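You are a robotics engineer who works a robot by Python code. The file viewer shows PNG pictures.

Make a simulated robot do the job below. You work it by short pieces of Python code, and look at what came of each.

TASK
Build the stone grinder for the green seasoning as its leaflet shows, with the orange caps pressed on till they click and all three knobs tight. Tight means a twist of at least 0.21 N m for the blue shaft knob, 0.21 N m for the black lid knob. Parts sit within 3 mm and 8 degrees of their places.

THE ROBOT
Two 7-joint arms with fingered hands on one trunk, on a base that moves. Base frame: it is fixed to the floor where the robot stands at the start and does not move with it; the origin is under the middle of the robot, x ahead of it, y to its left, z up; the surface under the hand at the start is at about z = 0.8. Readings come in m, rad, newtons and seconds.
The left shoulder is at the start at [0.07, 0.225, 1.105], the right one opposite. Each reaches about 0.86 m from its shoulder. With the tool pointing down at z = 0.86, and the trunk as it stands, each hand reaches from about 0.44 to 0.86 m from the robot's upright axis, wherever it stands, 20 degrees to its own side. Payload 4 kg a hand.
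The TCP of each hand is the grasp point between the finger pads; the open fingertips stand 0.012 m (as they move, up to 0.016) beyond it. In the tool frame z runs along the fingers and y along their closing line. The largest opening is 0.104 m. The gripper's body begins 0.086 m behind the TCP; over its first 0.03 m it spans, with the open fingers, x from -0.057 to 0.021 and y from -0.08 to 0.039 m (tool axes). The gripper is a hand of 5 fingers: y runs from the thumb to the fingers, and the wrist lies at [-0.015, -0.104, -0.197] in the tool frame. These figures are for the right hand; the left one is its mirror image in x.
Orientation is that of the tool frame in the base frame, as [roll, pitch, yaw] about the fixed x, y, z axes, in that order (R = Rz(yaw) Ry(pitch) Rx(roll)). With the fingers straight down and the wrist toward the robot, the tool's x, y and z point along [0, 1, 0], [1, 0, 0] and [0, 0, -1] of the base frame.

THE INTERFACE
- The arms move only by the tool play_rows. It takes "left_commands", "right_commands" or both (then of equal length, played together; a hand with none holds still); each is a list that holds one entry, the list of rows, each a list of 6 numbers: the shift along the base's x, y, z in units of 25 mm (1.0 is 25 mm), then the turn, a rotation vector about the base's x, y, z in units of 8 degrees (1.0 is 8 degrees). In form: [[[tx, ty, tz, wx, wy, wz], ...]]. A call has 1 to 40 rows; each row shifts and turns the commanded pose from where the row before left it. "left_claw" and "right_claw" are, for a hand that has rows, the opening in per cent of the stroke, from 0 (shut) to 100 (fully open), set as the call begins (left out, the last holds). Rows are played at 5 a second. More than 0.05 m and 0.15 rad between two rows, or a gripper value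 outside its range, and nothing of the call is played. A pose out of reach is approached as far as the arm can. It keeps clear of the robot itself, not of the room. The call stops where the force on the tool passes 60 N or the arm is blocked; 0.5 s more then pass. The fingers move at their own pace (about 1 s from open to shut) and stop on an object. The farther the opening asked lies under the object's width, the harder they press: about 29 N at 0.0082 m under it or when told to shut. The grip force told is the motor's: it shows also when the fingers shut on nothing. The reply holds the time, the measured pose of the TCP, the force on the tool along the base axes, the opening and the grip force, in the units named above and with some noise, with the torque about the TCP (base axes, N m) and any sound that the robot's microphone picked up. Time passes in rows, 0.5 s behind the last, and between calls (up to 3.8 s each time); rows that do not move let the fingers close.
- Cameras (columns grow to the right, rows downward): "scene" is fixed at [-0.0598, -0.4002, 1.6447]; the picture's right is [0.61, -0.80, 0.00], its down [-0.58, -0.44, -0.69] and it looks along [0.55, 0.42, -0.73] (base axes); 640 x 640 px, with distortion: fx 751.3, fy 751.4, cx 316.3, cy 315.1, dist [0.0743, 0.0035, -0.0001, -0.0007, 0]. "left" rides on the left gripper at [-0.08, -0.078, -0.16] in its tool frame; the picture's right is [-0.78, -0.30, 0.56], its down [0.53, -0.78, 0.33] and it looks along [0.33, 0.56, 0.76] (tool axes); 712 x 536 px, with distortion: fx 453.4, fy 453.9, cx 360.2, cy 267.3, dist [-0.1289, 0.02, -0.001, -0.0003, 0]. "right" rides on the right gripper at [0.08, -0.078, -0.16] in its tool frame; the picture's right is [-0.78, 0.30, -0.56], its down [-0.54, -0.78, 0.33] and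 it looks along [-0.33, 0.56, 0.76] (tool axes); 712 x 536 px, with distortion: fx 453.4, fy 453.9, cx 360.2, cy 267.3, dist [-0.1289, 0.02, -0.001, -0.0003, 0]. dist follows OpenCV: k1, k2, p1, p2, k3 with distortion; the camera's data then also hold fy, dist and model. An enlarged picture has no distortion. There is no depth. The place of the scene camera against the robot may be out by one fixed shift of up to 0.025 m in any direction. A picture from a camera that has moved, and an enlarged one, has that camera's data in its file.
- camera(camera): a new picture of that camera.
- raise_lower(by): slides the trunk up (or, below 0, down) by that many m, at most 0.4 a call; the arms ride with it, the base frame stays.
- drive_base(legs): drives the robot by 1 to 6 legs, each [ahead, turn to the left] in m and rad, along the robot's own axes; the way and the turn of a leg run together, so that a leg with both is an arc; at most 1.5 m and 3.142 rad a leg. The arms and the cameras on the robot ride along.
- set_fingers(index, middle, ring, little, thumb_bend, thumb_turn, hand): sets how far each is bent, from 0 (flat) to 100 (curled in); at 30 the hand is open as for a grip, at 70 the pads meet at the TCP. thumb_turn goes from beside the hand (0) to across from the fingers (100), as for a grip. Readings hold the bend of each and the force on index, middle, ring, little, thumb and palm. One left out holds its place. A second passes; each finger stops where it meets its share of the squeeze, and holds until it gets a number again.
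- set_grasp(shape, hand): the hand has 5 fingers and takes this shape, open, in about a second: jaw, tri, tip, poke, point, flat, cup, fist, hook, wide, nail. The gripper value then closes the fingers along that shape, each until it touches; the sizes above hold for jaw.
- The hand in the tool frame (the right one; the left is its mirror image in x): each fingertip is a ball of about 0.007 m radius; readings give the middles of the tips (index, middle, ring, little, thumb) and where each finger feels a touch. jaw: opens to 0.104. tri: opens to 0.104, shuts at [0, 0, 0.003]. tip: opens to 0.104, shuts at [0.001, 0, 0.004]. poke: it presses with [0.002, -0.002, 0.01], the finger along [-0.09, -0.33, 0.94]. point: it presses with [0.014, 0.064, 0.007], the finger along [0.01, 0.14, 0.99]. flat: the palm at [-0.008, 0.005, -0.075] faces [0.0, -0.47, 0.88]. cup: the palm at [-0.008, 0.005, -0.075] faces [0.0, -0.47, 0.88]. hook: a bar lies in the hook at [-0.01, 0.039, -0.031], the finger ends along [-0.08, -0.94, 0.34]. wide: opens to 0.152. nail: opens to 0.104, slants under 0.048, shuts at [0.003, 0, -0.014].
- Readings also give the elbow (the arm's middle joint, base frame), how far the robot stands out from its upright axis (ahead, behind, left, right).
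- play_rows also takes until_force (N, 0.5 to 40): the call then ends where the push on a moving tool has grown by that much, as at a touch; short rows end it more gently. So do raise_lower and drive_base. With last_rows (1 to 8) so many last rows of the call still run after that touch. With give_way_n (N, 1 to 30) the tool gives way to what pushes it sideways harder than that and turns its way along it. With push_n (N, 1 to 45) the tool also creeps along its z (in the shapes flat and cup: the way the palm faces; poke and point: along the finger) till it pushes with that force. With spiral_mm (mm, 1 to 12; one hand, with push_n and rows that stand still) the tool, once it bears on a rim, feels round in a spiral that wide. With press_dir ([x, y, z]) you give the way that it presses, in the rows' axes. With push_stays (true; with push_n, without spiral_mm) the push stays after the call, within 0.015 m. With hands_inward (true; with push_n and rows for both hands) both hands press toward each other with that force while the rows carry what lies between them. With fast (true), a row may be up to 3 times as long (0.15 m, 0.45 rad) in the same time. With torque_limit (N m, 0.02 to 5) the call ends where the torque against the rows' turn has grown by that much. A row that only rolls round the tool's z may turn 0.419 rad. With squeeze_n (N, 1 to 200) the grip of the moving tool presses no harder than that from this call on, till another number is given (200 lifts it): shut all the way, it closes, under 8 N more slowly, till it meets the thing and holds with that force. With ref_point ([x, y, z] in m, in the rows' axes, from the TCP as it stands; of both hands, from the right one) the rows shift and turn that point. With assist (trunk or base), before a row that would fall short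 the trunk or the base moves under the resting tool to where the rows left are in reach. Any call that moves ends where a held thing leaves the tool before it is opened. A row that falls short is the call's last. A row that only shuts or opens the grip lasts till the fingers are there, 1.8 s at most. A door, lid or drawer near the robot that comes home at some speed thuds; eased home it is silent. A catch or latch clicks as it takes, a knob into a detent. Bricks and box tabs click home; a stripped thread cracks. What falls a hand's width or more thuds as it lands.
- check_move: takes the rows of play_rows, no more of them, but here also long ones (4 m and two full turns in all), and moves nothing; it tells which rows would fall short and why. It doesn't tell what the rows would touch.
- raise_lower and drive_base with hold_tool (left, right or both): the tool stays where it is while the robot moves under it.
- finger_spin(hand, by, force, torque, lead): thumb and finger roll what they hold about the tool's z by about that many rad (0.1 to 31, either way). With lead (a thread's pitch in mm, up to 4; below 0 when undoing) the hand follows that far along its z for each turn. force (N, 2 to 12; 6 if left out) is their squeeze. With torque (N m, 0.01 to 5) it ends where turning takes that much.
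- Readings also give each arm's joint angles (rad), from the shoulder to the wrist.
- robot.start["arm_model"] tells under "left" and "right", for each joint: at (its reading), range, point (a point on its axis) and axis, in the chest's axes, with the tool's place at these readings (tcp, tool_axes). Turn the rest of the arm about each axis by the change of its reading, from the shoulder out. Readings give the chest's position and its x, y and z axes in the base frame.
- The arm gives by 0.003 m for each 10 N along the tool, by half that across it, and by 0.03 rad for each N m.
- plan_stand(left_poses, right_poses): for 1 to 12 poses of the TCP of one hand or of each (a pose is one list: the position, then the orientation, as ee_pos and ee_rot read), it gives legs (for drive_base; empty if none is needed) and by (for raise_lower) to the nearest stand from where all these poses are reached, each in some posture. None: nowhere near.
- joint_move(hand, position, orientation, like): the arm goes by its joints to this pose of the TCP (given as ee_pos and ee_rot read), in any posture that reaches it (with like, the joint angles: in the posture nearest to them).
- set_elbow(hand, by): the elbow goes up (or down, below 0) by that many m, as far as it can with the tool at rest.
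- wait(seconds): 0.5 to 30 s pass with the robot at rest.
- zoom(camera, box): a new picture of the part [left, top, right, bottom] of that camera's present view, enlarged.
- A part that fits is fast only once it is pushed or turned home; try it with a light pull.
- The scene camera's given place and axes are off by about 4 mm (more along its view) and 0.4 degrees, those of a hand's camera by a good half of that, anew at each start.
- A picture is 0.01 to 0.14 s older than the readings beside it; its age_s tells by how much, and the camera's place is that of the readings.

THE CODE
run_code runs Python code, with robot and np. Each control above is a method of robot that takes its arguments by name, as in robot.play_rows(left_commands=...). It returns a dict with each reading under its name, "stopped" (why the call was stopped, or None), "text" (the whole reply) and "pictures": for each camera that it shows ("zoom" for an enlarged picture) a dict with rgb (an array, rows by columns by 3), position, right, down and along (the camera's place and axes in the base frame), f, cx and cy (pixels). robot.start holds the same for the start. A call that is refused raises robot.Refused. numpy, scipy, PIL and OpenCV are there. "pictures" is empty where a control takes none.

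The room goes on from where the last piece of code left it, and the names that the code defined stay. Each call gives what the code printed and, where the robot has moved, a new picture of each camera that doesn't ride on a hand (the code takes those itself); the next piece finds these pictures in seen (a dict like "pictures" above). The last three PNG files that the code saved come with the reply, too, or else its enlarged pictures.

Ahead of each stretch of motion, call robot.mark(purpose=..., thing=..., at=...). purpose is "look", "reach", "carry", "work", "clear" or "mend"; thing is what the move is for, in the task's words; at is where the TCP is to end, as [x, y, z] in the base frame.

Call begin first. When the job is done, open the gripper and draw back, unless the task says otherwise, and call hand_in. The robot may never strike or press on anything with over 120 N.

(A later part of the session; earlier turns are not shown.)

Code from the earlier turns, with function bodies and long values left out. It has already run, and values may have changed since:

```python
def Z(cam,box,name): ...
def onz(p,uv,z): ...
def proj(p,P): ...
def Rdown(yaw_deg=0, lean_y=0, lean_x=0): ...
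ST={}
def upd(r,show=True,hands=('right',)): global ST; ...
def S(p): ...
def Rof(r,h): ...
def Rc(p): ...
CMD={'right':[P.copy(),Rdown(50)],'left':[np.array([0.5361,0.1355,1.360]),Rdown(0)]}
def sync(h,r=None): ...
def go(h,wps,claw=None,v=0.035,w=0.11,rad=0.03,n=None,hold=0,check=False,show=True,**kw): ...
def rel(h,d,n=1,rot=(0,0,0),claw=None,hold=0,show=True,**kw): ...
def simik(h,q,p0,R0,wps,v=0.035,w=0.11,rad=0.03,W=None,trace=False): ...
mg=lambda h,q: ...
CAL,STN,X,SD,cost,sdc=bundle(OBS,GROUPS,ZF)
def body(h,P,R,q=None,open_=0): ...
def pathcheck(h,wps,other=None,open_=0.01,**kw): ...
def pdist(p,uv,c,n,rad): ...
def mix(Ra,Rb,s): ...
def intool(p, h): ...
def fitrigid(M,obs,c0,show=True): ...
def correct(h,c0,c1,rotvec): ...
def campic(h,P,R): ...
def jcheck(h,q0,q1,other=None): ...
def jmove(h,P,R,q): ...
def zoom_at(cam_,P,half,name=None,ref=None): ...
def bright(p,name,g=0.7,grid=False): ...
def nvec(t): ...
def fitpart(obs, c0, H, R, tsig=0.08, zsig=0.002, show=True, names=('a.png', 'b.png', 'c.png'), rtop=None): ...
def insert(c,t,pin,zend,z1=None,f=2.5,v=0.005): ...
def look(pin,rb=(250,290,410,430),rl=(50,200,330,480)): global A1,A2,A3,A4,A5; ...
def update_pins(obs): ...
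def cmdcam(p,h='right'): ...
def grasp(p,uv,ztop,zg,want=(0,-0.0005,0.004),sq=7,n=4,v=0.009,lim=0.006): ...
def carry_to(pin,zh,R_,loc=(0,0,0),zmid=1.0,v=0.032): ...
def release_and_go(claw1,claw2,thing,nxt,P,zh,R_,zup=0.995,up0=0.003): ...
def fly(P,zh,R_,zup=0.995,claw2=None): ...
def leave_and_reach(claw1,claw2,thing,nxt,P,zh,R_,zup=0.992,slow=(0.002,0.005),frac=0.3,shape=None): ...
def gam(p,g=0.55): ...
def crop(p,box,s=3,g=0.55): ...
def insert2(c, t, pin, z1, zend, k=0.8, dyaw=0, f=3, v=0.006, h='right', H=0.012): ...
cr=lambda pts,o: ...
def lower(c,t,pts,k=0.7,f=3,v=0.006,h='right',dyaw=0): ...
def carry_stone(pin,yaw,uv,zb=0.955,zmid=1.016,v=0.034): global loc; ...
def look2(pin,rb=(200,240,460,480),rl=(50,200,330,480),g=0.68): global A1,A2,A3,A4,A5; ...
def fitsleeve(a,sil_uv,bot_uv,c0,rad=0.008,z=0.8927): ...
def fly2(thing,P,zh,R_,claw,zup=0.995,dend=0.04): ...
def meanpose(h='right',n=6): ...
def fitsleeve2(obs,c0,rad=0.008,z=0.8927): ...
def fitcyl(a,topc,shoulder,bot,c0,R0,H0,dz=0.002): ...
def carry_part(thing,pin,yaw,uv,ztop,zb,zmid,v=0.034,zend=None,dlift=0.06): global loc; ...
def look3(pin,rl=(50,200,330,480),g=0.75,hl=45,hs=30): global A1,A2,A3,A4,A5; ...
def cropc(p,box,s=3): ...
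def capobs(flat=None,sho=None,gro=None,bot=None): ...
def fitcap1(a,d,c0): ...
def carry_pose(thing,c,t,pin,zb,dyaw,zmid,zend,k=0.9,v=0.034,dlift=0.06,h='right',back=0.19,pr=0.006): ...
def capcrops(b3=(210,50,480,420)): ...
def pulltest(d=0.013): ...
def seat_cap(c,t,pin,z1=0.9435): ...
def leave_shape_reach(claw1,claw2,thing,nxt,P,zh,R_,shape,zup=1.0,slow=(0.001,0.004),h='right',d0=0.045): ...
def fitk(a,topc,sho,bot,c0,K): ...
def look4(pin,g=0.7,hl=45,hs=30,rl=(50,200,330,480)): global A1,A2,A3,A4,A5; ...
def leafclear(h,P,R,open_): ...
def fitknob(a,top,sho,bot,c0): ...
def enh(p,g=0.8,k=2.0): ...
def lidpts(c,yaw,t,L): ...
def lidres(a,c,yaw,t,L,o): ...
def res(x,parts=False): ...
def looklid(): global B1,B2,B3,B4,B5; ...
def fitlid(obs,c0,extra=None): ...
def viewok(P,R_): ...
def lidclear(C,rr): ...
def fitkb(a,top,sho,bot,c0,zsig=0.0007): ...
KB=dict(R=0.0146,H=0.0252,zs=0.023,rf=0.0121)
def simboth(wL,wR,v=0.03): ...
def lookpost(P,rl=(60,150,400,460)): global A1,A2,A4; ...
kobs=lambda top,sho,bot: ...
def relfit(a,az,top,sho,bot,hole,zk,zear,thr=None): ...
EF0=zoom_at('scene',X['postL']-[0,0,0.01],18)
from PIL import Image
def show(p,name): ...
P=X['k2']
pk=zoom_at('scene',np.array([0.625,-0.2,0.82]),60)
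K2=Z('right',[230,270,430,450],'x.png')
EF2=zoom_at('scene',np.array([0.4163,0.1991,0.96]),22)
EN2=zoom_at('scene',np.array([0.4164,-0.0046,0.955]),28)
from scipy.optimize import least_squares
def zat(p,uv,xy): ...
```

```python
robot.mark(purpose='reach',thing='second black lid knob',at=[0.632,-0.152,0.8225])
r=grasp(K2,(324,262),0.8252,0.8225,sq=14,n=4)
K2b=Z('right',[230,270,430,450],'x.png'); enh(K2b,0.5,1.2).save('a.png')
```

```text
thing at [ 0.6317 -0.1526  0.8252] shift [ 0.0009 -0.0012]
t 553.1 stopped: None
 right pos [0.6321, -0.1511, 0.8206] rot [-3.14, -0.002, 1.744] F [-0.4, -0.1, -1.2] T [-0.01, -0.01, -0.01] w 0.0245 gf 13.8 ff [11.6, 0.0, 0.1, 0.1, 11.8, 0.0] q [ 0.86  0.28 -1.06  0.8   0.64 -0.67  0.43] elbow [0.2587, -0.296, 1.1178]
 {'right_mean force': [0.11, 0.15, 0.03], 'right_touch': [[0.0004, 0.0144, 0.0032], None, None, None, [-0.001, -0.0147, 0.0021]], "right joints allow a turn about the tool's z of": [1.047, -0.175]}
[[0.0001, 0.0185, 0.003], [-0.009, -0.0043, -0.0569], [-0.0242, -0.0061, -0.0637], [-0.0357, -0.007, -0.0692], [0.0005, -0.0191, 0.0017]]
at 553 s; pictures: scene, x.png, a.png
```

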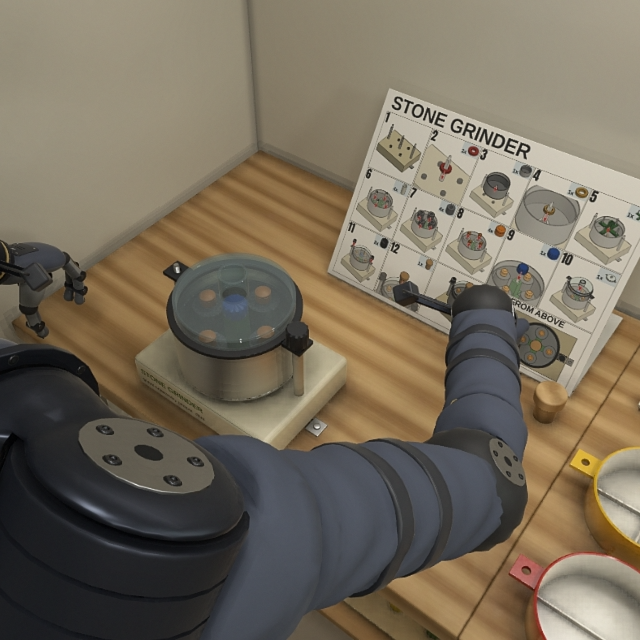

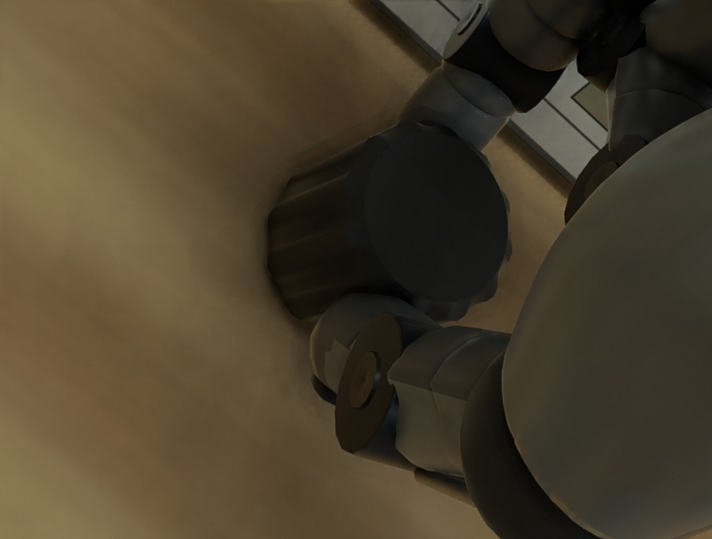

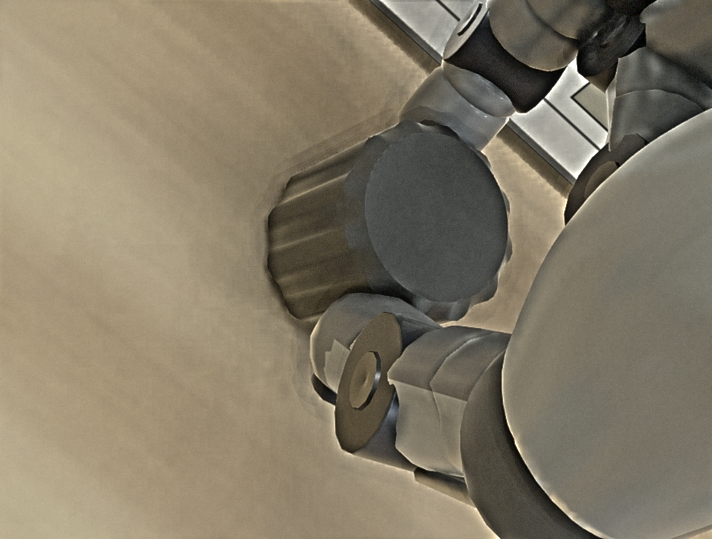

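```python
a=cmdcam(K2b)
top=[(365,200),(375,161),(396,138),(420,131),(455,142),(485,172),(504,212),(507,245),(494,282),(468,299),(430,296),(395,272),(373,237)]
bot=[(268,255),(270,216),(283,300),(292,177)]
c,t=fitkb(a,top,[],bot,np.array([0.6317,-0.1526,0.8]))
print(CMD['right'][0], c-CMD['right'][0])
OL=body('left',np.array(ST['left_ee_pos']),Rof(ST,'left'),ST['left_joint angles'],0.054)
PL_=X['postL']
for yaw in (45,35,25,15,5,-5,-15):
    w=[(np.r_[0.632,-0.152,0.9],None),(np.r_[0.53,0.1,1.03],Rdown((yaw+10)/2)),(np.r_[PL_[:2],1.02],Rdown(yaw)),(np.r_[PL_[:2],0.977],Rdown(yaw))]
    print(yaw,pathcheck('right',w,other=OL,open_=0.03))
```

```text
bottom [ 0.6327 -0.1539  0.8008] tilt [-0.8743  2.0603] [ 1.3  1.6  2.5  1.7 -1.8 -3.8 -1.4  1.3  4.3  2.9 -0.8 -1.7 -0.6 -1.7  0.  -2.   2.4  1.1]
[ 0.6322 -0.1525  0.8225] [ 0.0005 -0.0013 -0.0217]
45 ({'wall': 0.218, 'pL': 0.023, 'pR': 0.085, 'sh': 0.062, 'margin': 0.33, 'err': -0.0002, 'other': 0.046}, array([ 0.93, -0.07, -1.3 ,  1.45,  0.53, -1.21,  0.61]), array([ 0.275, -0.183,  1.131]), 19)
35 ({'wall': 0.213, 'pL': 0.023, 'pR': 0.084, 'sh': 0.066, 'margin': 0.3, 'err': -0.0002, 'other': 0.045}, array([ 0.91, -0.1 , -1.31,  1.46,  0.41, -1.3 ,  0.8 ]), array([ 0.27 , -0.172,  1.128]), 19)
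25 ({'wall': 0.194, 'pL': 0.022, 'pR': 0.084, 'sh': 0.067, 'margin': 0.26, 'err': -0.0002, 'other': 0.05}, array([ 0.9 , -0.14, -1.31,  1.44,  0.32, -1.4 ,  0.97]), array([ 0.266, -0.159,  1.125]), 19)
15 ({'wall': 0.175, 'pL': 0.022, 'pR': 0.083, 'sh': 0.069, 'margin': 0.21, 'err': -0.0002, 'other': 0.06}, array([ 0.89, -0.19, -1.32,  1.41,  0.24, -1.5 ,  1.12]), array([ 0.26 , -0.143,  1.124]), 19)
5 ({'wall': 0.158, 'pL': 0.022, 'pR': 0.083, 'sh': 0.071, 'margin': 0.15, 'err': -0.0002, 'other': 0.06}, array([ 0.88, -0.24, -1.31,  1.36,  0.18, -1.6 ,  1.26]), array([ 0.255, -0.126,  1.125]), 19)
-5 ({'wall': 0.144, 'pL': 0.022, 'pR': 0.083, 'sh': 0.073, 'margin': 0.09, 'err': -0.0002, 'other': 0.054}, array([ 0.87, -0.3 , -1.31,  1.29,  0.13, -1.69,  1.39]), array([ 0.248, -0.107,  1.127]), 19)
-15 ({'wall': 0.132, 'pL': 0.022, 'pR': 0.084, 'sh': 0.076, 'margin': 0.03, 'err': -0.0003, 'other': 0.052}, array([ 0.86, -0.37, -1.29,  1.2 ,  0.09, -1.76,  1.52]), array([ 0.241, -0.088,  1.131]), 19)
at 553 s; pictures: none, as the robot has not moved
```

```python
c=np.array([0.6325,-0.1535,0.8003])
tgt,R_=correct('right',c,np.r_[X['postL'][:2],0.978],np.array([0,0,np.radians(25)]))
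p0,R0=CMD['right']
w=[(np.r_[p0[0]-0.004,p0[1],0.875],None),(np.r_[0.555,0.03,1.012],mix(R0,R_,0.55)),(np.r_[tgt[0]+0.03,tgt[1]-0.005,1.024],R_),(np.r_[tgt[:2],1.02],R_),(tgt,R_)]
print(pathcheck('right',w,other=OL,open_=0.03))
robot.mark(purpose='carry',thing='second black lid knob',at=[0.416,0.199,0.979])
r=go('right',w,v=0.034,rad=0.025,hold=1)
lookpost(X['postL'])
```

```text
({'wall': 0.213, 'pL': 0.033, 'pR': 0.084, 'sh': 0.061, 'margin': 0.29, 'err': -0.0002, 'other': 0.063}, array([ 0.95, -0.1 , -1.29,  1.49,  0.44, -1.35,  0.8 ]), array([ 0.276, -0.17 ,  1.136]), 18)
t 557.3 stopped: None
 right pos [0.4149, 0.1994, 1.0004] rot [3.139, -0.003, 2.186] F [0.4, 0.0, -0.4] T [0.0, -0.02, 0.0] w 0.0242 gf 13.9 ff [11.8, 0.0, 0.1, 0.0, 11.7, 0.1] q [ 1.14 -0.07 -1.5   1.49  0.6  -1.24  0.99] elbow [0.3098, -0.1801, 1.1885]
 {'right_touch': [[-0.0001, 0.0132, 0.0037], None, None, None, [-0.0005, -0.0132, 0.0032]], "right joints allow a turn about the tool's z of": [0.698, -1.745]}
at 557 s; pictures: scene, a.png, b.png, c.png
```

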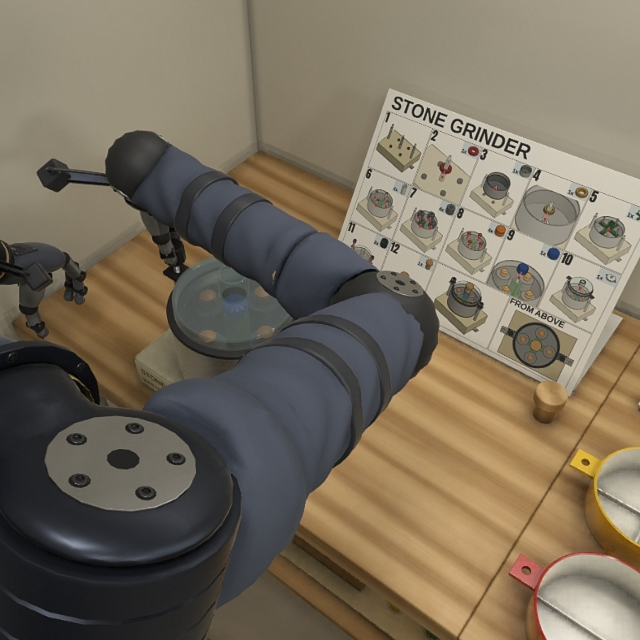

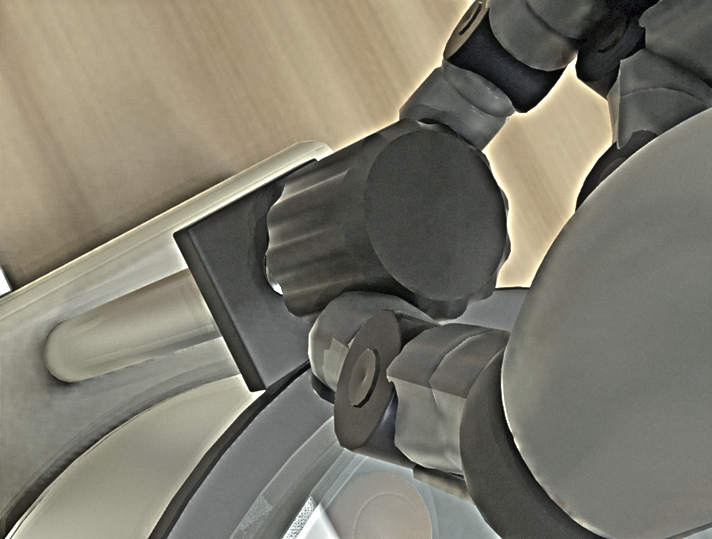

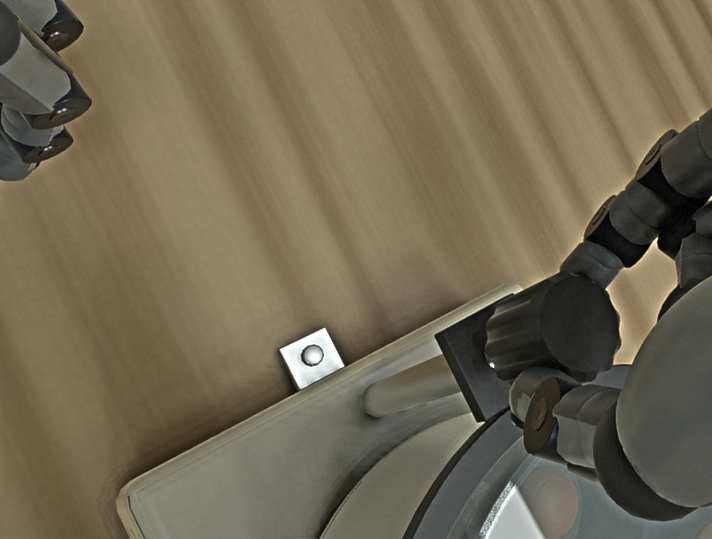

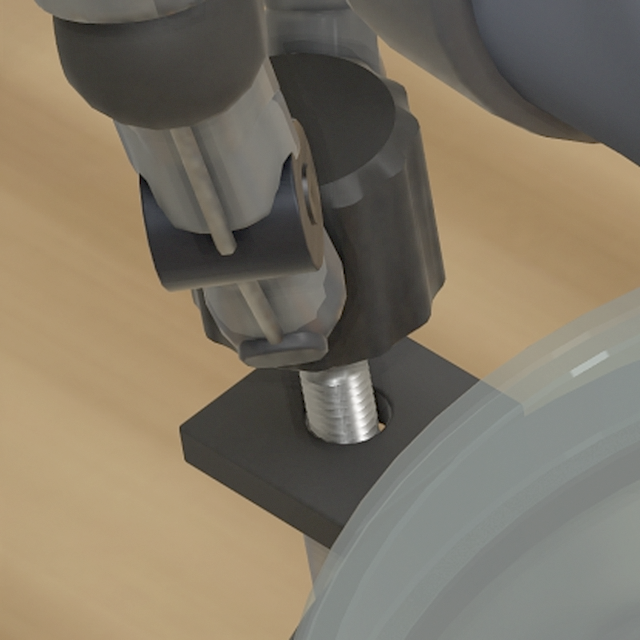

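```python
a=cmdcam(A1); s4=S(A4)
top=[(364,200),(374,161),(396,137),(420,130),(455,141),(485,172),(504,212),(506,245),(493,281),(468,298),(430,295),(395,272),(372,237)]
bot=[(266,255),(268,214),(283,298),(289,178)]
c1,t1=fitkb(a,top,[],bot,np.array([0.4163,0.1991,0.978]))
tops=[(300,52),(345,58),(380,80),(396,118),(385,150),(360,172),(332,182)]
bots=[(444,280),(431,315),(380,355),(350,364),(207,335)]
c2,t2=fitkb(s4,tops,[],bots,np.array([0.4163,0.1991,0.978]))
print('ear corners by hand cam',onz(a,(182,230),0.961),onz(a,(266,390),0.961),onz(a,(317,160),0.961))
print('ear corners by scene',onz(s4,(180,427),0.961),onz(s4,(408,337),0.961))
print(CMD['right'][0])
```

```text
bottom [0.4165 0.1992 0.9787] tilt [-1.3632  1.4301] [ 1.5  1.4  2.   1.5 -1.7 -3.9 -0.9  1.2  4.1  3.1 -1.2 -1.8 -0.2 -0.6  1.  -3.3  1.6  0.9]
bottom [0.4194 0.2032 0.9772] tilt [ 1.4192 -0.4523] [-1.3 -0.7 -1.8 -0.4  1.7  1.3 -2.3 -0.2  0.1 -0.2 -1.8 -1.7 -1.2]
ear corners by hand cam [0.4018 0.2142 0.961 ] [0.402  0.1854 0.961 ] [0.4303 0.2136 0.961 ]
ear corners by scene [0.4036 0.2129 0.961 ] [0.4308 0.2026 0.961 ]
[0.4157 0.1999 1.0002]
at 557 s; pictures: none, as the robot has not moved
```

```python
def shifted(p,d):
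    q=dict(p); q['position']=np.array(p['position'])+d; return q
sE=S(EF2)
def res(x):
    c=x[:3];t=x[3:5];n=nvec(t); d=x[5:8]; A=x[8:11]; Bc=x[11:14]; aa=shifted(a,d)
    o=[pdist(aa,top,c+n*KB['H'],t,KB['rf'])/2,pdist(aa,bot,c,t,KB['R'])/2,pdist(s4,tops,c+n*KB['H'],t,KB['rf'])/2,pdist(s4,bots,c,t,KB['R'])/2,
       (proj(aa,A)[0]-(182,230))/2,(proj(aa,Bc)[0]-(317,160))/3,(proj(s4,A)[0]-(180,427))/2,(proj(sE,A)[0]-(114,326))/2,(proj(sE,Bc)[0]-(325,166))/2,d/0.0015,[(A[2]-0.961)/0.0005,(Bc[2]-0.961)/0.0005]]
    return np.concatenate(o)
s=least_squares(res,np.r_[0.4163,0.1991,0.979,0,0,0,0,0,0.4035,0.2128,0.961,0.4309,0.2129,0.961],x_scale=0.001)
print(s.x[:3],np.degrees(s.x[3:5]),s.x[5:8],s.x[8:]); print(s.fun.round(1))
cK,tK=s.x[:3],s.x[3:5]
```

```text
[0.4165 0.1995 0.9807] [0.4944 0.5295] [ 0.0003 -0.0005  0.0011] [0.4037 0.2133 0.9606 0.431  0.213  0.9609]
[ 0.8  1.   1.2  0.5 -1.5 -2.6 -0.7  0.5  1.9  1.  -1.7 -1.8 -0.6 -0.7 -0.6 -1.3 -1.3 -0.7 -0.7 -1.6 -0.7  1.2  1.6  0.2 -0.8 -1.  -0.8 -1.5 -1.6
  2.6 -0.2 -0.4  0.3 -0.6  0.4 -0.8  0.4  0.1 -0.2  0.2 -0.4  0.8 -0.9 -0.1]
at 557 s; pictures: none, as the robot has not moved
```

```python
robot.mark(purpose='carry',thing='second black lid knob',at=[0.416,0.199,0.977])
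r=lower(cK,tK*0,[(0.4163,0.1991,0.974),(0.4163,0.1991,0.954)],f=4.5,v=0.004)
lookpost(X['postL']-[0,0,0.008])
```

```text
t 559.8 stopped: stopped in row 10 (right hand): the force on the tool changed by as much as was asked; the commanded pose now lies on the row's line, as far along as the tool got
 right pos [0.4141, 0.1998, 0.9785] rot [3.139, -0.003, 2.186] F [0.4, 0.7, 1.9] T [0.02, -0.01, 0.03] w 0.0241 gf 13.8 ff [12.2, 0.0, 0.0, 0.0, 12.2, 0.1] q [ 1.1  -0.07 -1.52  1.46  0.57 -1.21  0.99] elbow [0.3021, -0.1829, 1.1749]
 {'right_touch': [[0.0, 0.0142, 0.0034], None, None, None, [-0.0005, -0.0136, 0.0036]], "right joints allow a turn about the tool's z of": [0.698, -1.571], 'stopped in row 10 (right hand)': "the force on the tool changed by as much as was asked; the commanded pose now lies on the row's line, as far along as the tool got"}
part bottom now about 0.959
at 560 s; pictures: scene, a.png, b.png, c.png
```

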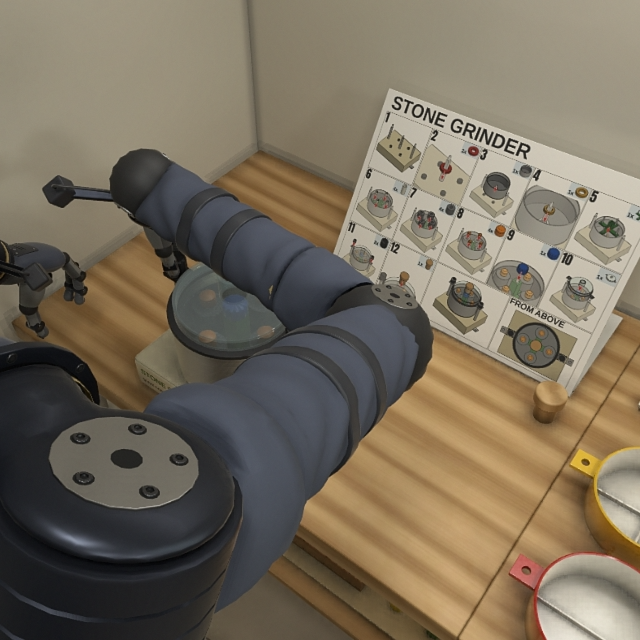

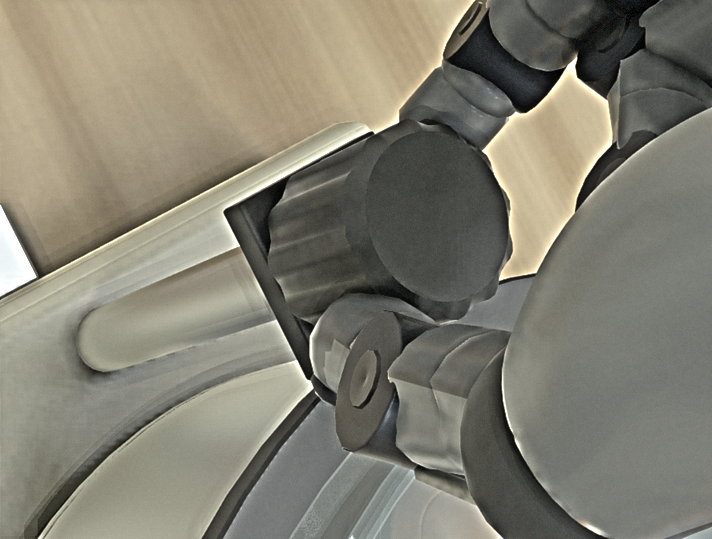

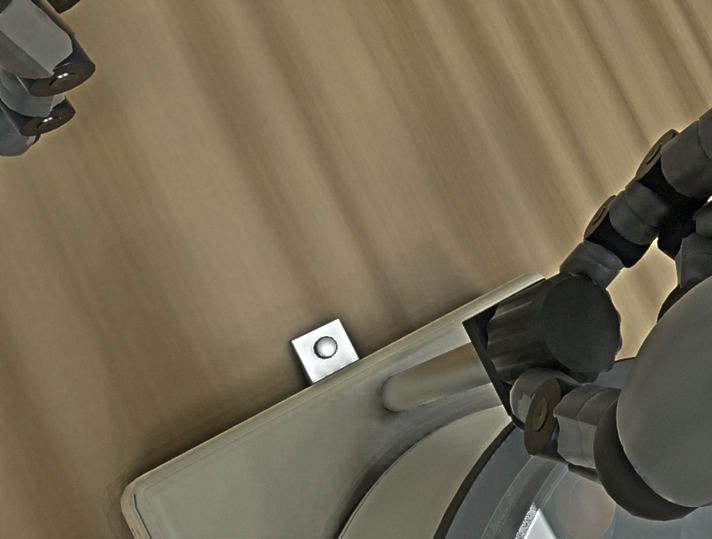

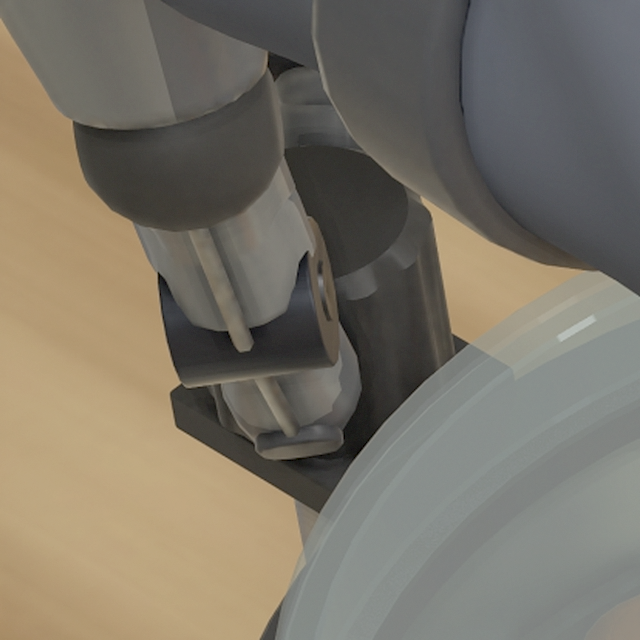

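```python
s4=S(A4)
print('ear',zat(s4,(170,390),(0.4036,0.2130)))
tops=[(300,147),(345,150),(385,172),(408,212),(398,245),(372,264),(338,276)]
def ktop(s4,tops,xy=(0.4163,0.1991)):
    s=least_squares(lambda x: np.r_[pdist(s4,tops,x,np.zeros(2),KB['rf']),(x[:2]-xy)/0.0001],np.r_[xy,0.984],x_scale=0.001); return s.x.round(4),s.fun.round(1)
print('knob top',ktop(s4,tops))
print(ST['right_mean force'] if 'right_mean force' in ST else None, CMD['right'][0])
```

```text
ear (np.float64(0.9595), array([ 0.3, -0.1]))
knob top (array([0.4162, 0.1992, 0.9849]), array([ 1. ,  0. , -4. , -0. ,  3.4, -0.1, -4.1, -0.9,  0.7]))
None [0.4141 0.1998 0.9785]
at 560 s; pictures: none, as the robot has not moved
```

```python
robot.mark(purpose='work',thing='second black lid knob',at=[0.415,0.2,0.975])
CMD['right'][0]=np.array([0.4148,0.1997,0.9785])
r=rel('right',[0,0,-0.004],n=4,hold=2,until_force=6)
A4=zoom_at('scene',X['postL']-[0,0,0.003],28); Image.fromarray(gam(A4,0.6)).save('c.png')
A1=Z('right',[230,270,430,450],'x.png'); enh(A1,0.5,1.2).save('a.png');Image.fromarray(gam(A4,0.6)).save('c.png')
```

```text
t 561.1 stopped: None
 right pos [0.4153, 0.1993, 0.9768] rot [3.137, -0.003, 2.186] F [-0.1, -1.1, 6.4] T [-0.01, 0.01, -0.02] w 0.0242 gf 13.8 ff [12.8, 0.1, 0.0, 0.0, 13.5, 0.0] q [ 1.1  -0.07 -1.52  1.46  0.56 -1.2   0.99] elbow [0.3014, -0.1819, 1.1729]
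 {'right_mean force': [0.24, -2.08, 5.86], 'right_touch': [[-0.0003, 0.0141, 0.0029], None, None, None, [-0.0005, -0.0144, 0.0033]], "right joints allow a turn about the tool's z of": [0.698, -1.571]}
at 561 s; pictures: scene, x.png, a.png, c.png
```

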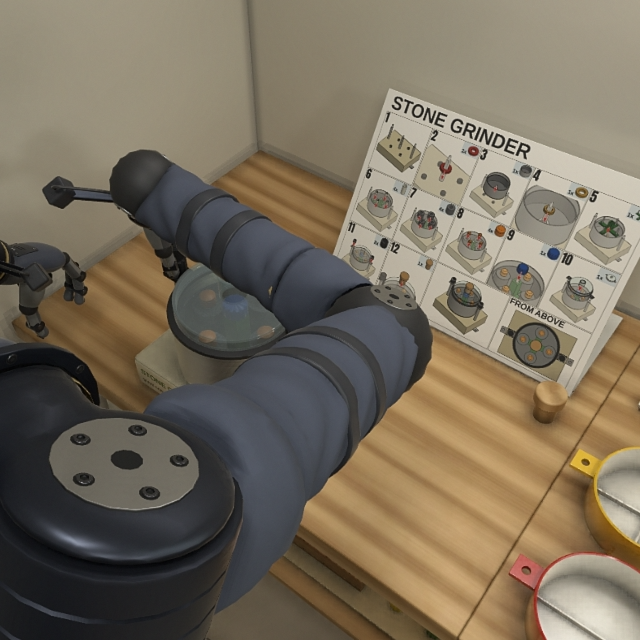

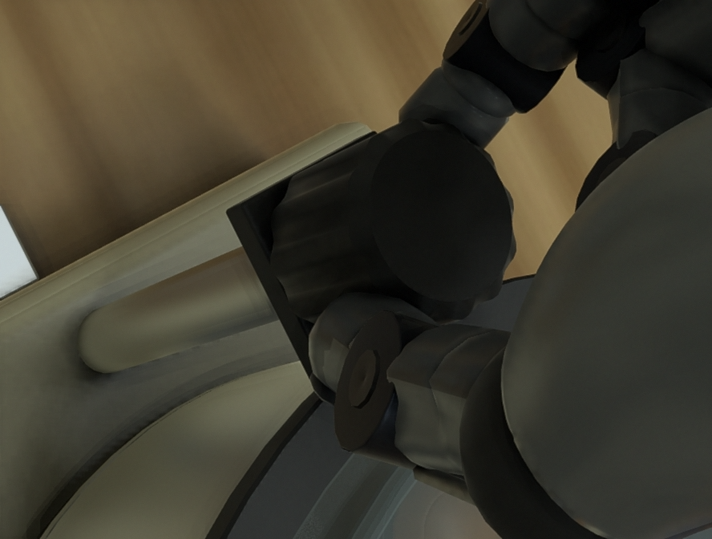

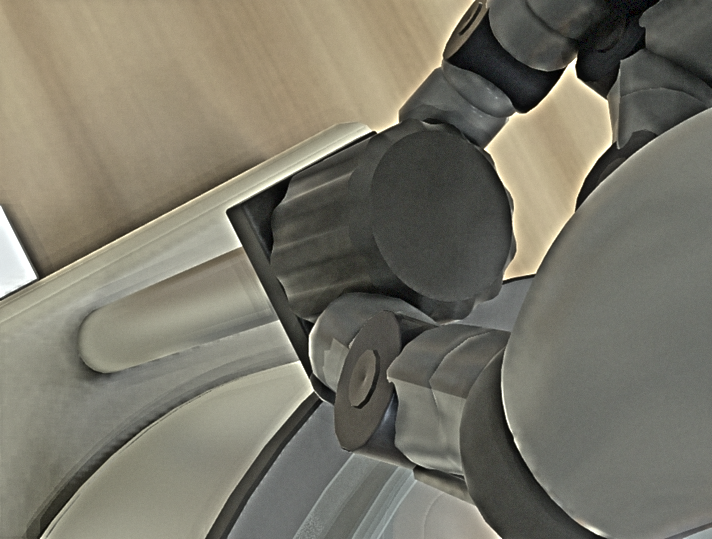

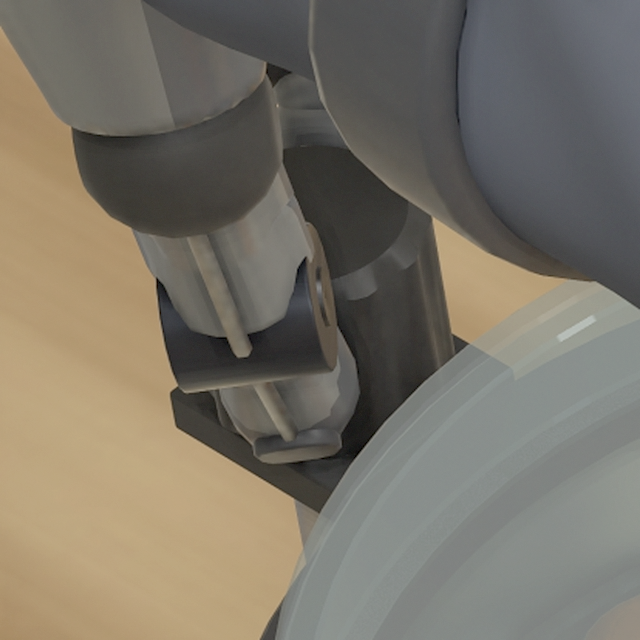

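```python
robot.mark(purpose='work',thing='second black lid knob',at=[0.415,0.2,0.976])
r=rel('right',[0,0.0003,0.0003],n=5,rot=(0,0,-27),hold=2,torque_limit=0.15)
A4=zoom_at('scene',X['postL']-[0,0,0.003],28)
A1=Z('right',[230,270,430,450],'x.png'); enh(A1,0.5,1.2).save('a.png');Image.fromarray(gam(A4,0.6)).save('c.png')
```

```text
t 562.6 stopped: None
 right pos [0.4148, 0.1996, 0.9765] rot [3.136, -0.005, 1.713] F [0.4, -2.1, 6.9] T [0.01, -0.03, 0.06] w 0.0239 gf 13.9 ff [13.2, 0.0, 0.0, 0.0, 13.0, 0.0] q [ 1.04 -0.2  -1.5   1.38  0.39 -1.51  1.4 ] elbow [0.2859, -0.1406, 1.1649]
 {'right_mean force': [0.27, -2.55, 6.28], 'right_touch': [[0.0014, 0.0138, 0.0042], None, None, None, [-0.0013, -0.0136, 0.0015]], "right joints allow a turn about the tool's z of": [0.175, -2.094]}
at 563 s; pictures: scene, x.png, a.png, c.png
```

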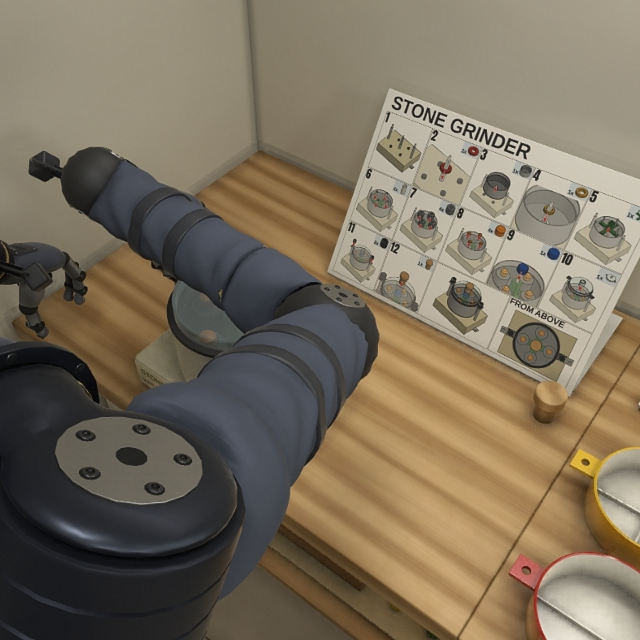

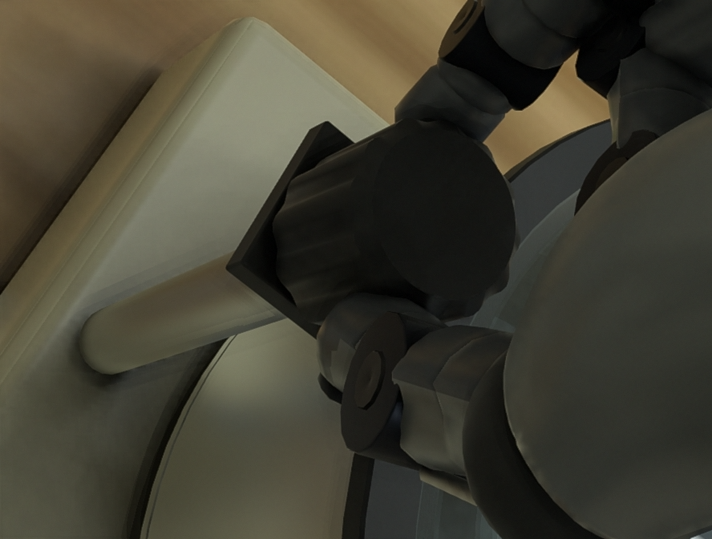

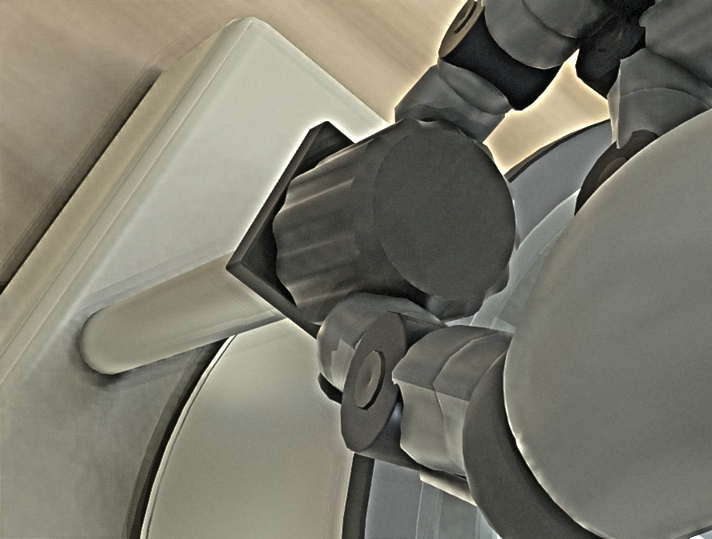

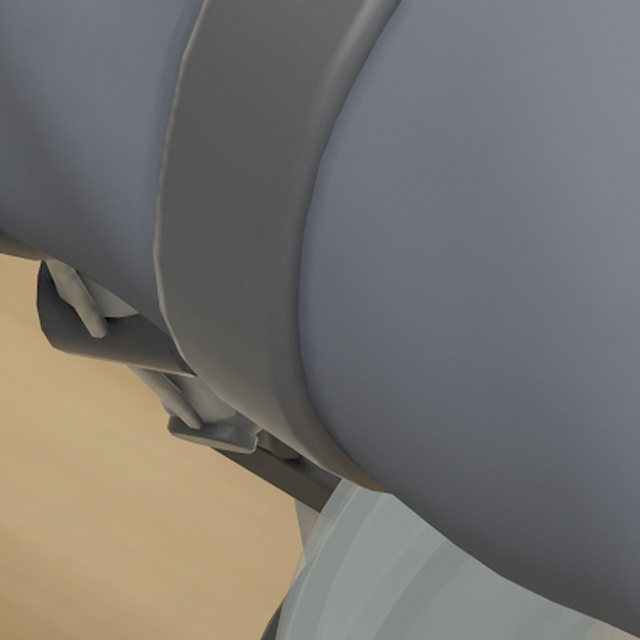

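```python
B_a=A1
r=upd(robot.finger_spin(hand='right',by=6,force=9,torque=0.1,lead=1.25))
sync('right')
A4=zoom_at('scene',X['postL']-[0,0,0.003],28)
A1=Z('right',[230,270,430,450],'x.png'); enh(A1,0.5,1.2).save('a.png');Image.fromarray(gam(A4,0.6)).save('c.png')
```

```text
t 583.1 stopped: None
 right pos [0.416, 0.2003, 0.9732] rot [3.138, -0.005, 1.713] F [0.6, -0.2, -0.2] T [-0.01, -0.02, 0.01] w 0.0280 gf 0.0 ff [0.0, 0.0, 0.1, 0.0, 0.0, 0.1] q [ 1.04 -0.2  -1.5   1.37  0.38 -1.51  1.4 ] elbow [0.287, -0.14, 1.1606]
 {'fingers rolled': 6.091, 'strokes': 10}
at 583 s; pictures: scene, x.png, a.png, c.png
```

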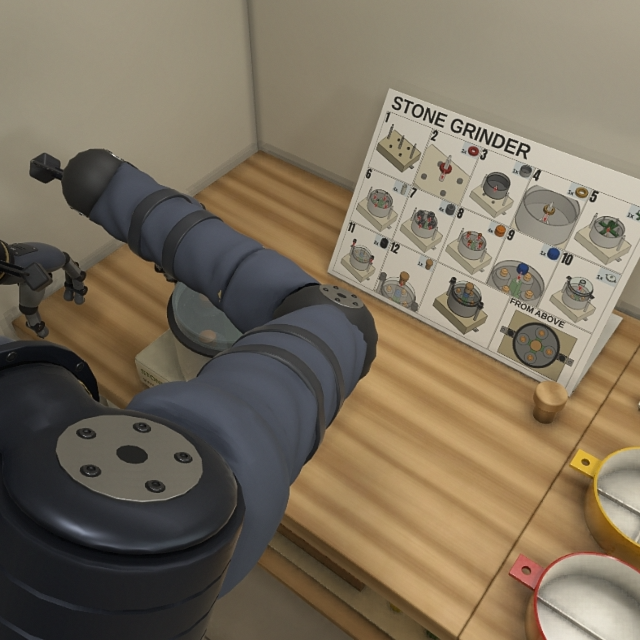

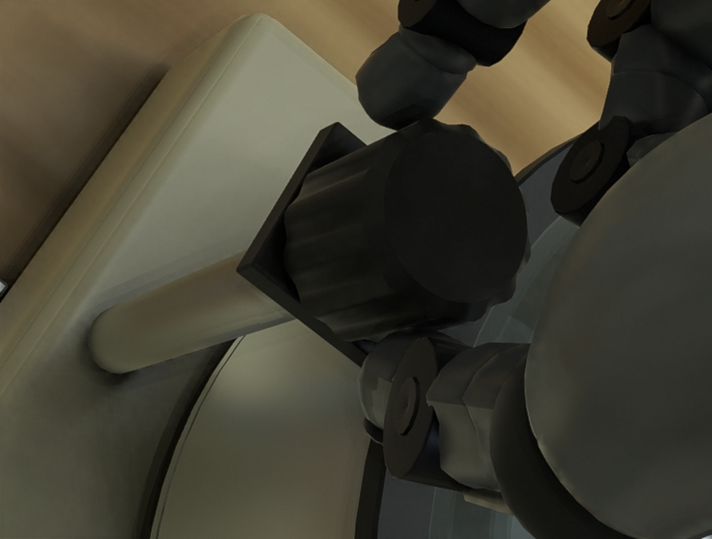

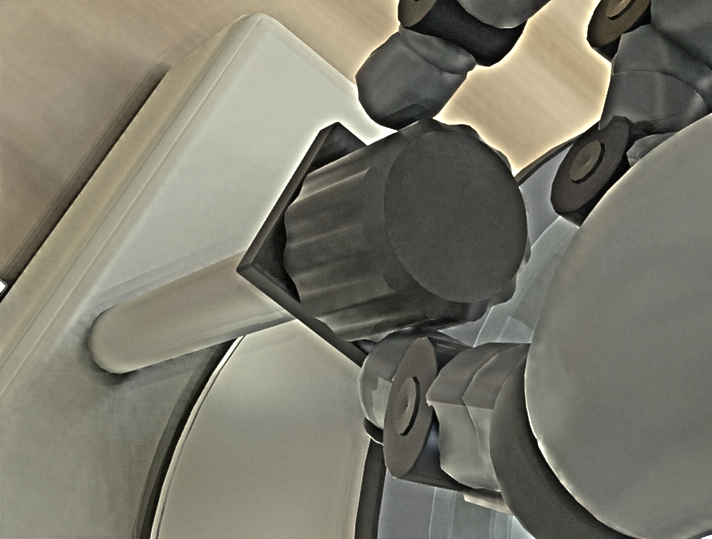

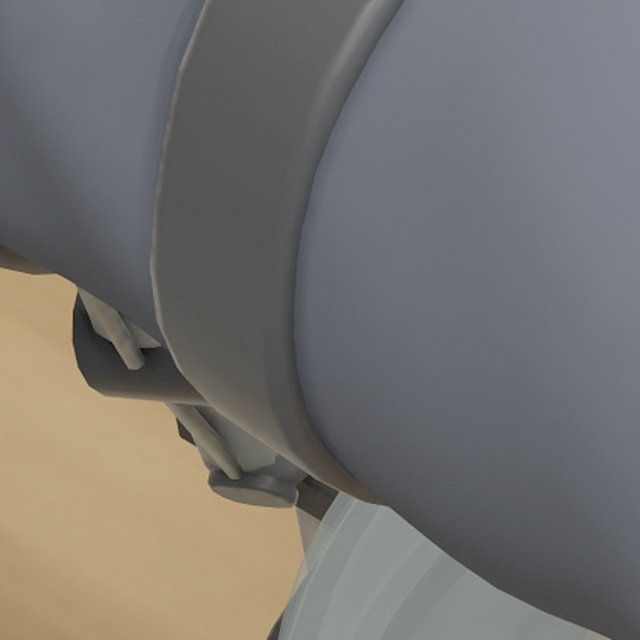

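```python
r=upd(robot.finger_spin(hand='right',by=18,force=9,torque=0.1,lead=0.5))
sync('right')
A4=zoom_at('scene',X['postL']-[0,0,0.003],28)
A1=Z('right',[230,270,430,450],'x.png'); enh(A1,0.5,1.2).save('a.png');Image.fromarray(gam(A4,0.6)).save('c.png')
```

```text
t 602.0 stopped: the twist at the wrist rose to the torque asked for
 right pos [0.4161, 0.2005, 0.9728] rot [3.138, -0.005, 1.713] F [0.3, 0.0, -0.4] T [-0.03, -0.02, 0.0] w 0.0334 gf 0.0 ff [0.1, 0.0, 0.0, 0.0, 0.1, 0.0] q [ 1.04 -0.2  -1.5   1.37  0.38 -1.51  1.4 ] elbow [0.287, -0.14, 1.1606]
 {'right_mean force': [-1.02, -0.26, -0.01], 'fingers rolled': 5.131, 'strokes': 8}
at 602 s; pictures: scene, x.png, a.png, c.png
```

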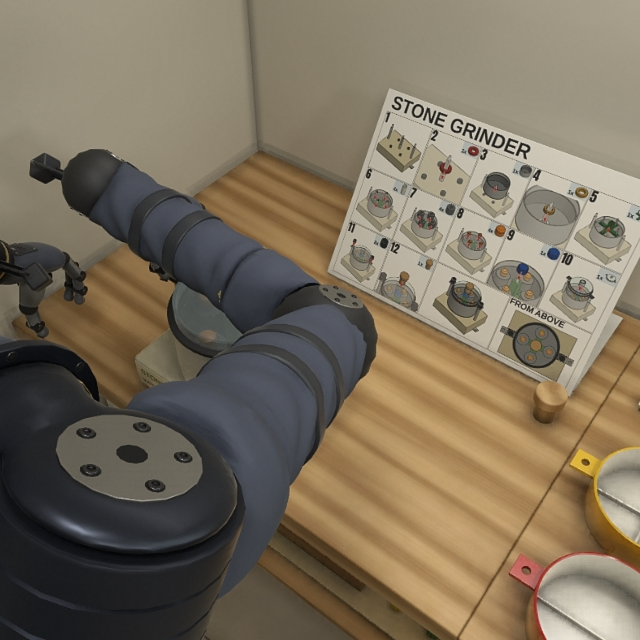

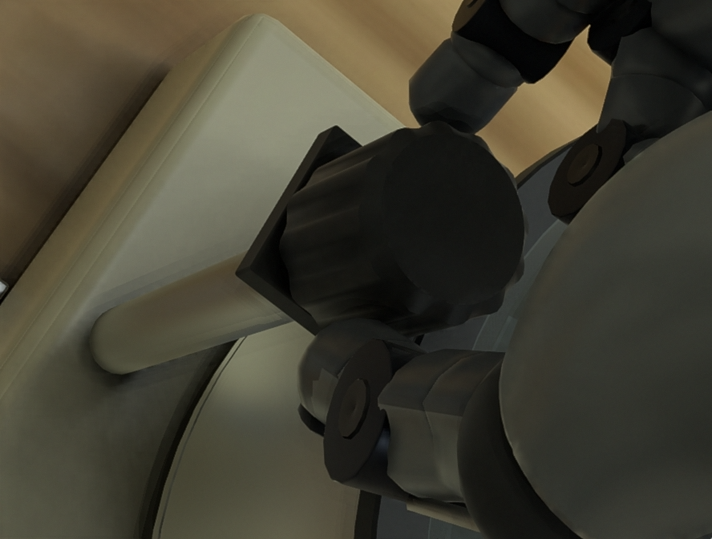

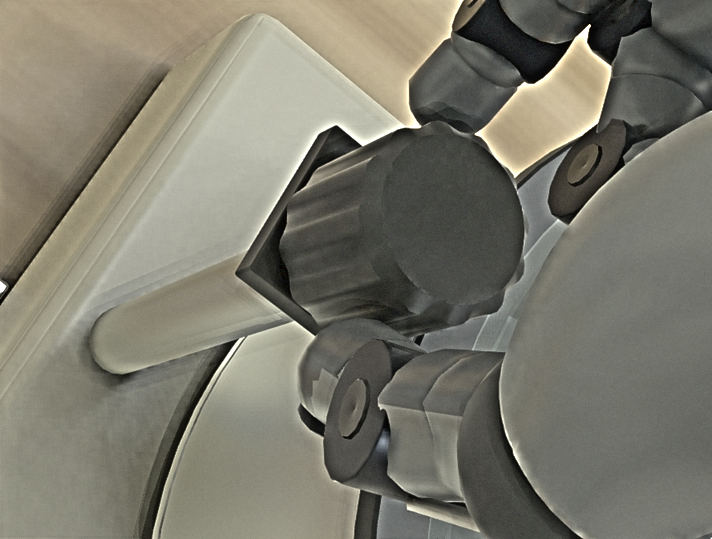

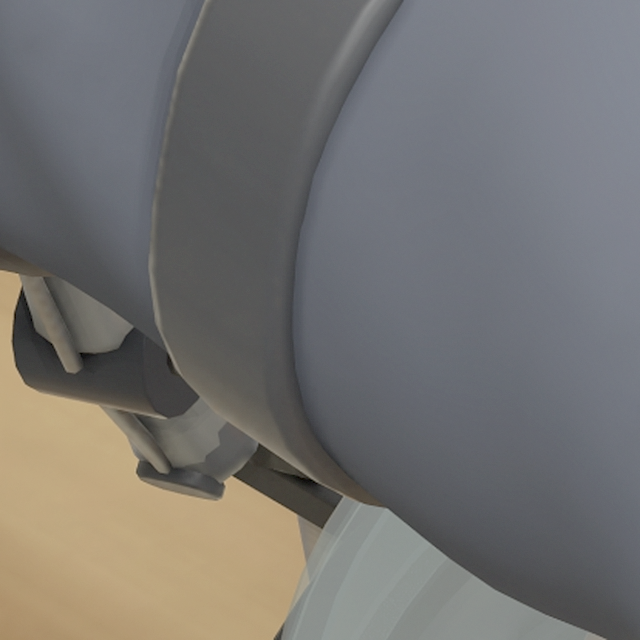

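```python
s4=S(A4); a=Rc(A1)
g=np.asarray(A4['rgb']).astype(float)
for u in (230,250,270,290):
    col=g[460:530,u-1:u+2,0].mean(1); i=np.argmax(np.diff(col)); v=460+i+0.5
    s=least_squares(lambda x: proj(s4,np.r_[0.4036,x[0],x[1]])[0]-[u,v],[0.205,0.953],x_scale=0.001); print(u,v,s.x.round(4))
for (u,v) in ((177,427),(322,512)):
    s=least_squares(lambda x: proj(s4,np.r_[0.4036,x[0],x[1]])[0]-[u,v],[0.205,0.953],x_scale=0.001); print('before',u,v,s.x.round(4))
for (u,v) in ((104,446),(298,556)):
    s=least_squares(lambda x: proj(S(EF0),np.r_[0.403,x[0],x[1]])[0]-[u,v],[0.205,0.953],x_scale=0.001); print('at rest',u,v,s.x.round(4))
B=onz(a,(453,217),0.9826); print(B, CMD['right'][0], CMD['right'][1].T@(B-CMD['right'][0]))
print(ST['right_fingertips'])
```

```text
230 475.5 [0.2051 0.9504]
250 486.5 [0.2018 0.9505]
270 498.5 [0.1985 0.9504]
290 509.5 [0.1952 0.9505]
before 177 427 [0.2132 0.9536]
before 322 512 [0.1895 0.9535]
at rest 104 446 [0.2139 0.9488]
at rest 298 556 [0.1908 0.9493]
[0.4141 0.1981 0.9826] [0.4161 0.2005 0.9728] [-0.002  -0.0023 -0.0098]
[[-0.0003, 0.0222, 0.0035], [-0.0077, -0.0034, -0.0513], [-0.0249, -0.006, -0.0593], [-0.0375, -0.0069, -0.0657], [-0.0004, -0.0231, 0.0029]]
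at 602 s; pictures: none, as the robot has not moved
```

```python
robot.mark(purpose='work',thing='second black lid knob',at=[0.415,0.2,0.975])
rel('right',[-0.0014,-0.0007,0.002],n=1,show=False)
r=upd(robot.finger_spin(hand='right',by=9,force=12,torque=0.145,lead=1.0))
sync('right')
A4=zoom_at('scene',X['postL']-[0,0,0.003],28)
A1=Z('right',[230,270,430,450],'x.png'); enh(A1,0.5,1.2).save('a.png');Image.fromarray(gam(A4,0.6)).save('c.png')
def earz(A4,us=(230,250,270,290)):
    s4=S(A4);g=np.asarray(A4['rgb']).astype(float);o=[]
    for u in us:
        col=g[460:550,u-1:u+2,0].mean(1); i=np.argmax(np.diff(col)); v=460+i+0.5
        s=least_squares(lambda x: proj(s4,np.r_[0.4036,x[0],x[1]])[0]-[u,v],[0.205,0.953],x_scale=0.001); o.append(s.x[1].round(4))
    return o
print(earz(A4))
```

```text
t 615.7 stopped: the twist at the wrist rose to the torque asked for
 right pos [0.4137, 0.1998, 0.9741] rot [3.138, -0.005, 1.713] F [-0.3, 0.5, -0.7] T [-0.01, 0.04, -0.02] w 0.0313 gf 0.1 ff [0.0, 0.0, 0.0, 0.0, 0.1, 0.1] q [ 1.04 -0.2  -1.5   1.38  0.38 -1.51  1.4 ] elbow [0.2867, -0.1408, 1.165]
 {'right_mean force': [1.55, 0.3, 0.01], 'fingers rolled': 2.897, 'strokes': 5}
[np.float64(0.95), np.float64(0.9499), np.float64(0.9501), np.float64(0.95)]
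at 616 s; pictures: scene, x.png, a.png, c.png
```

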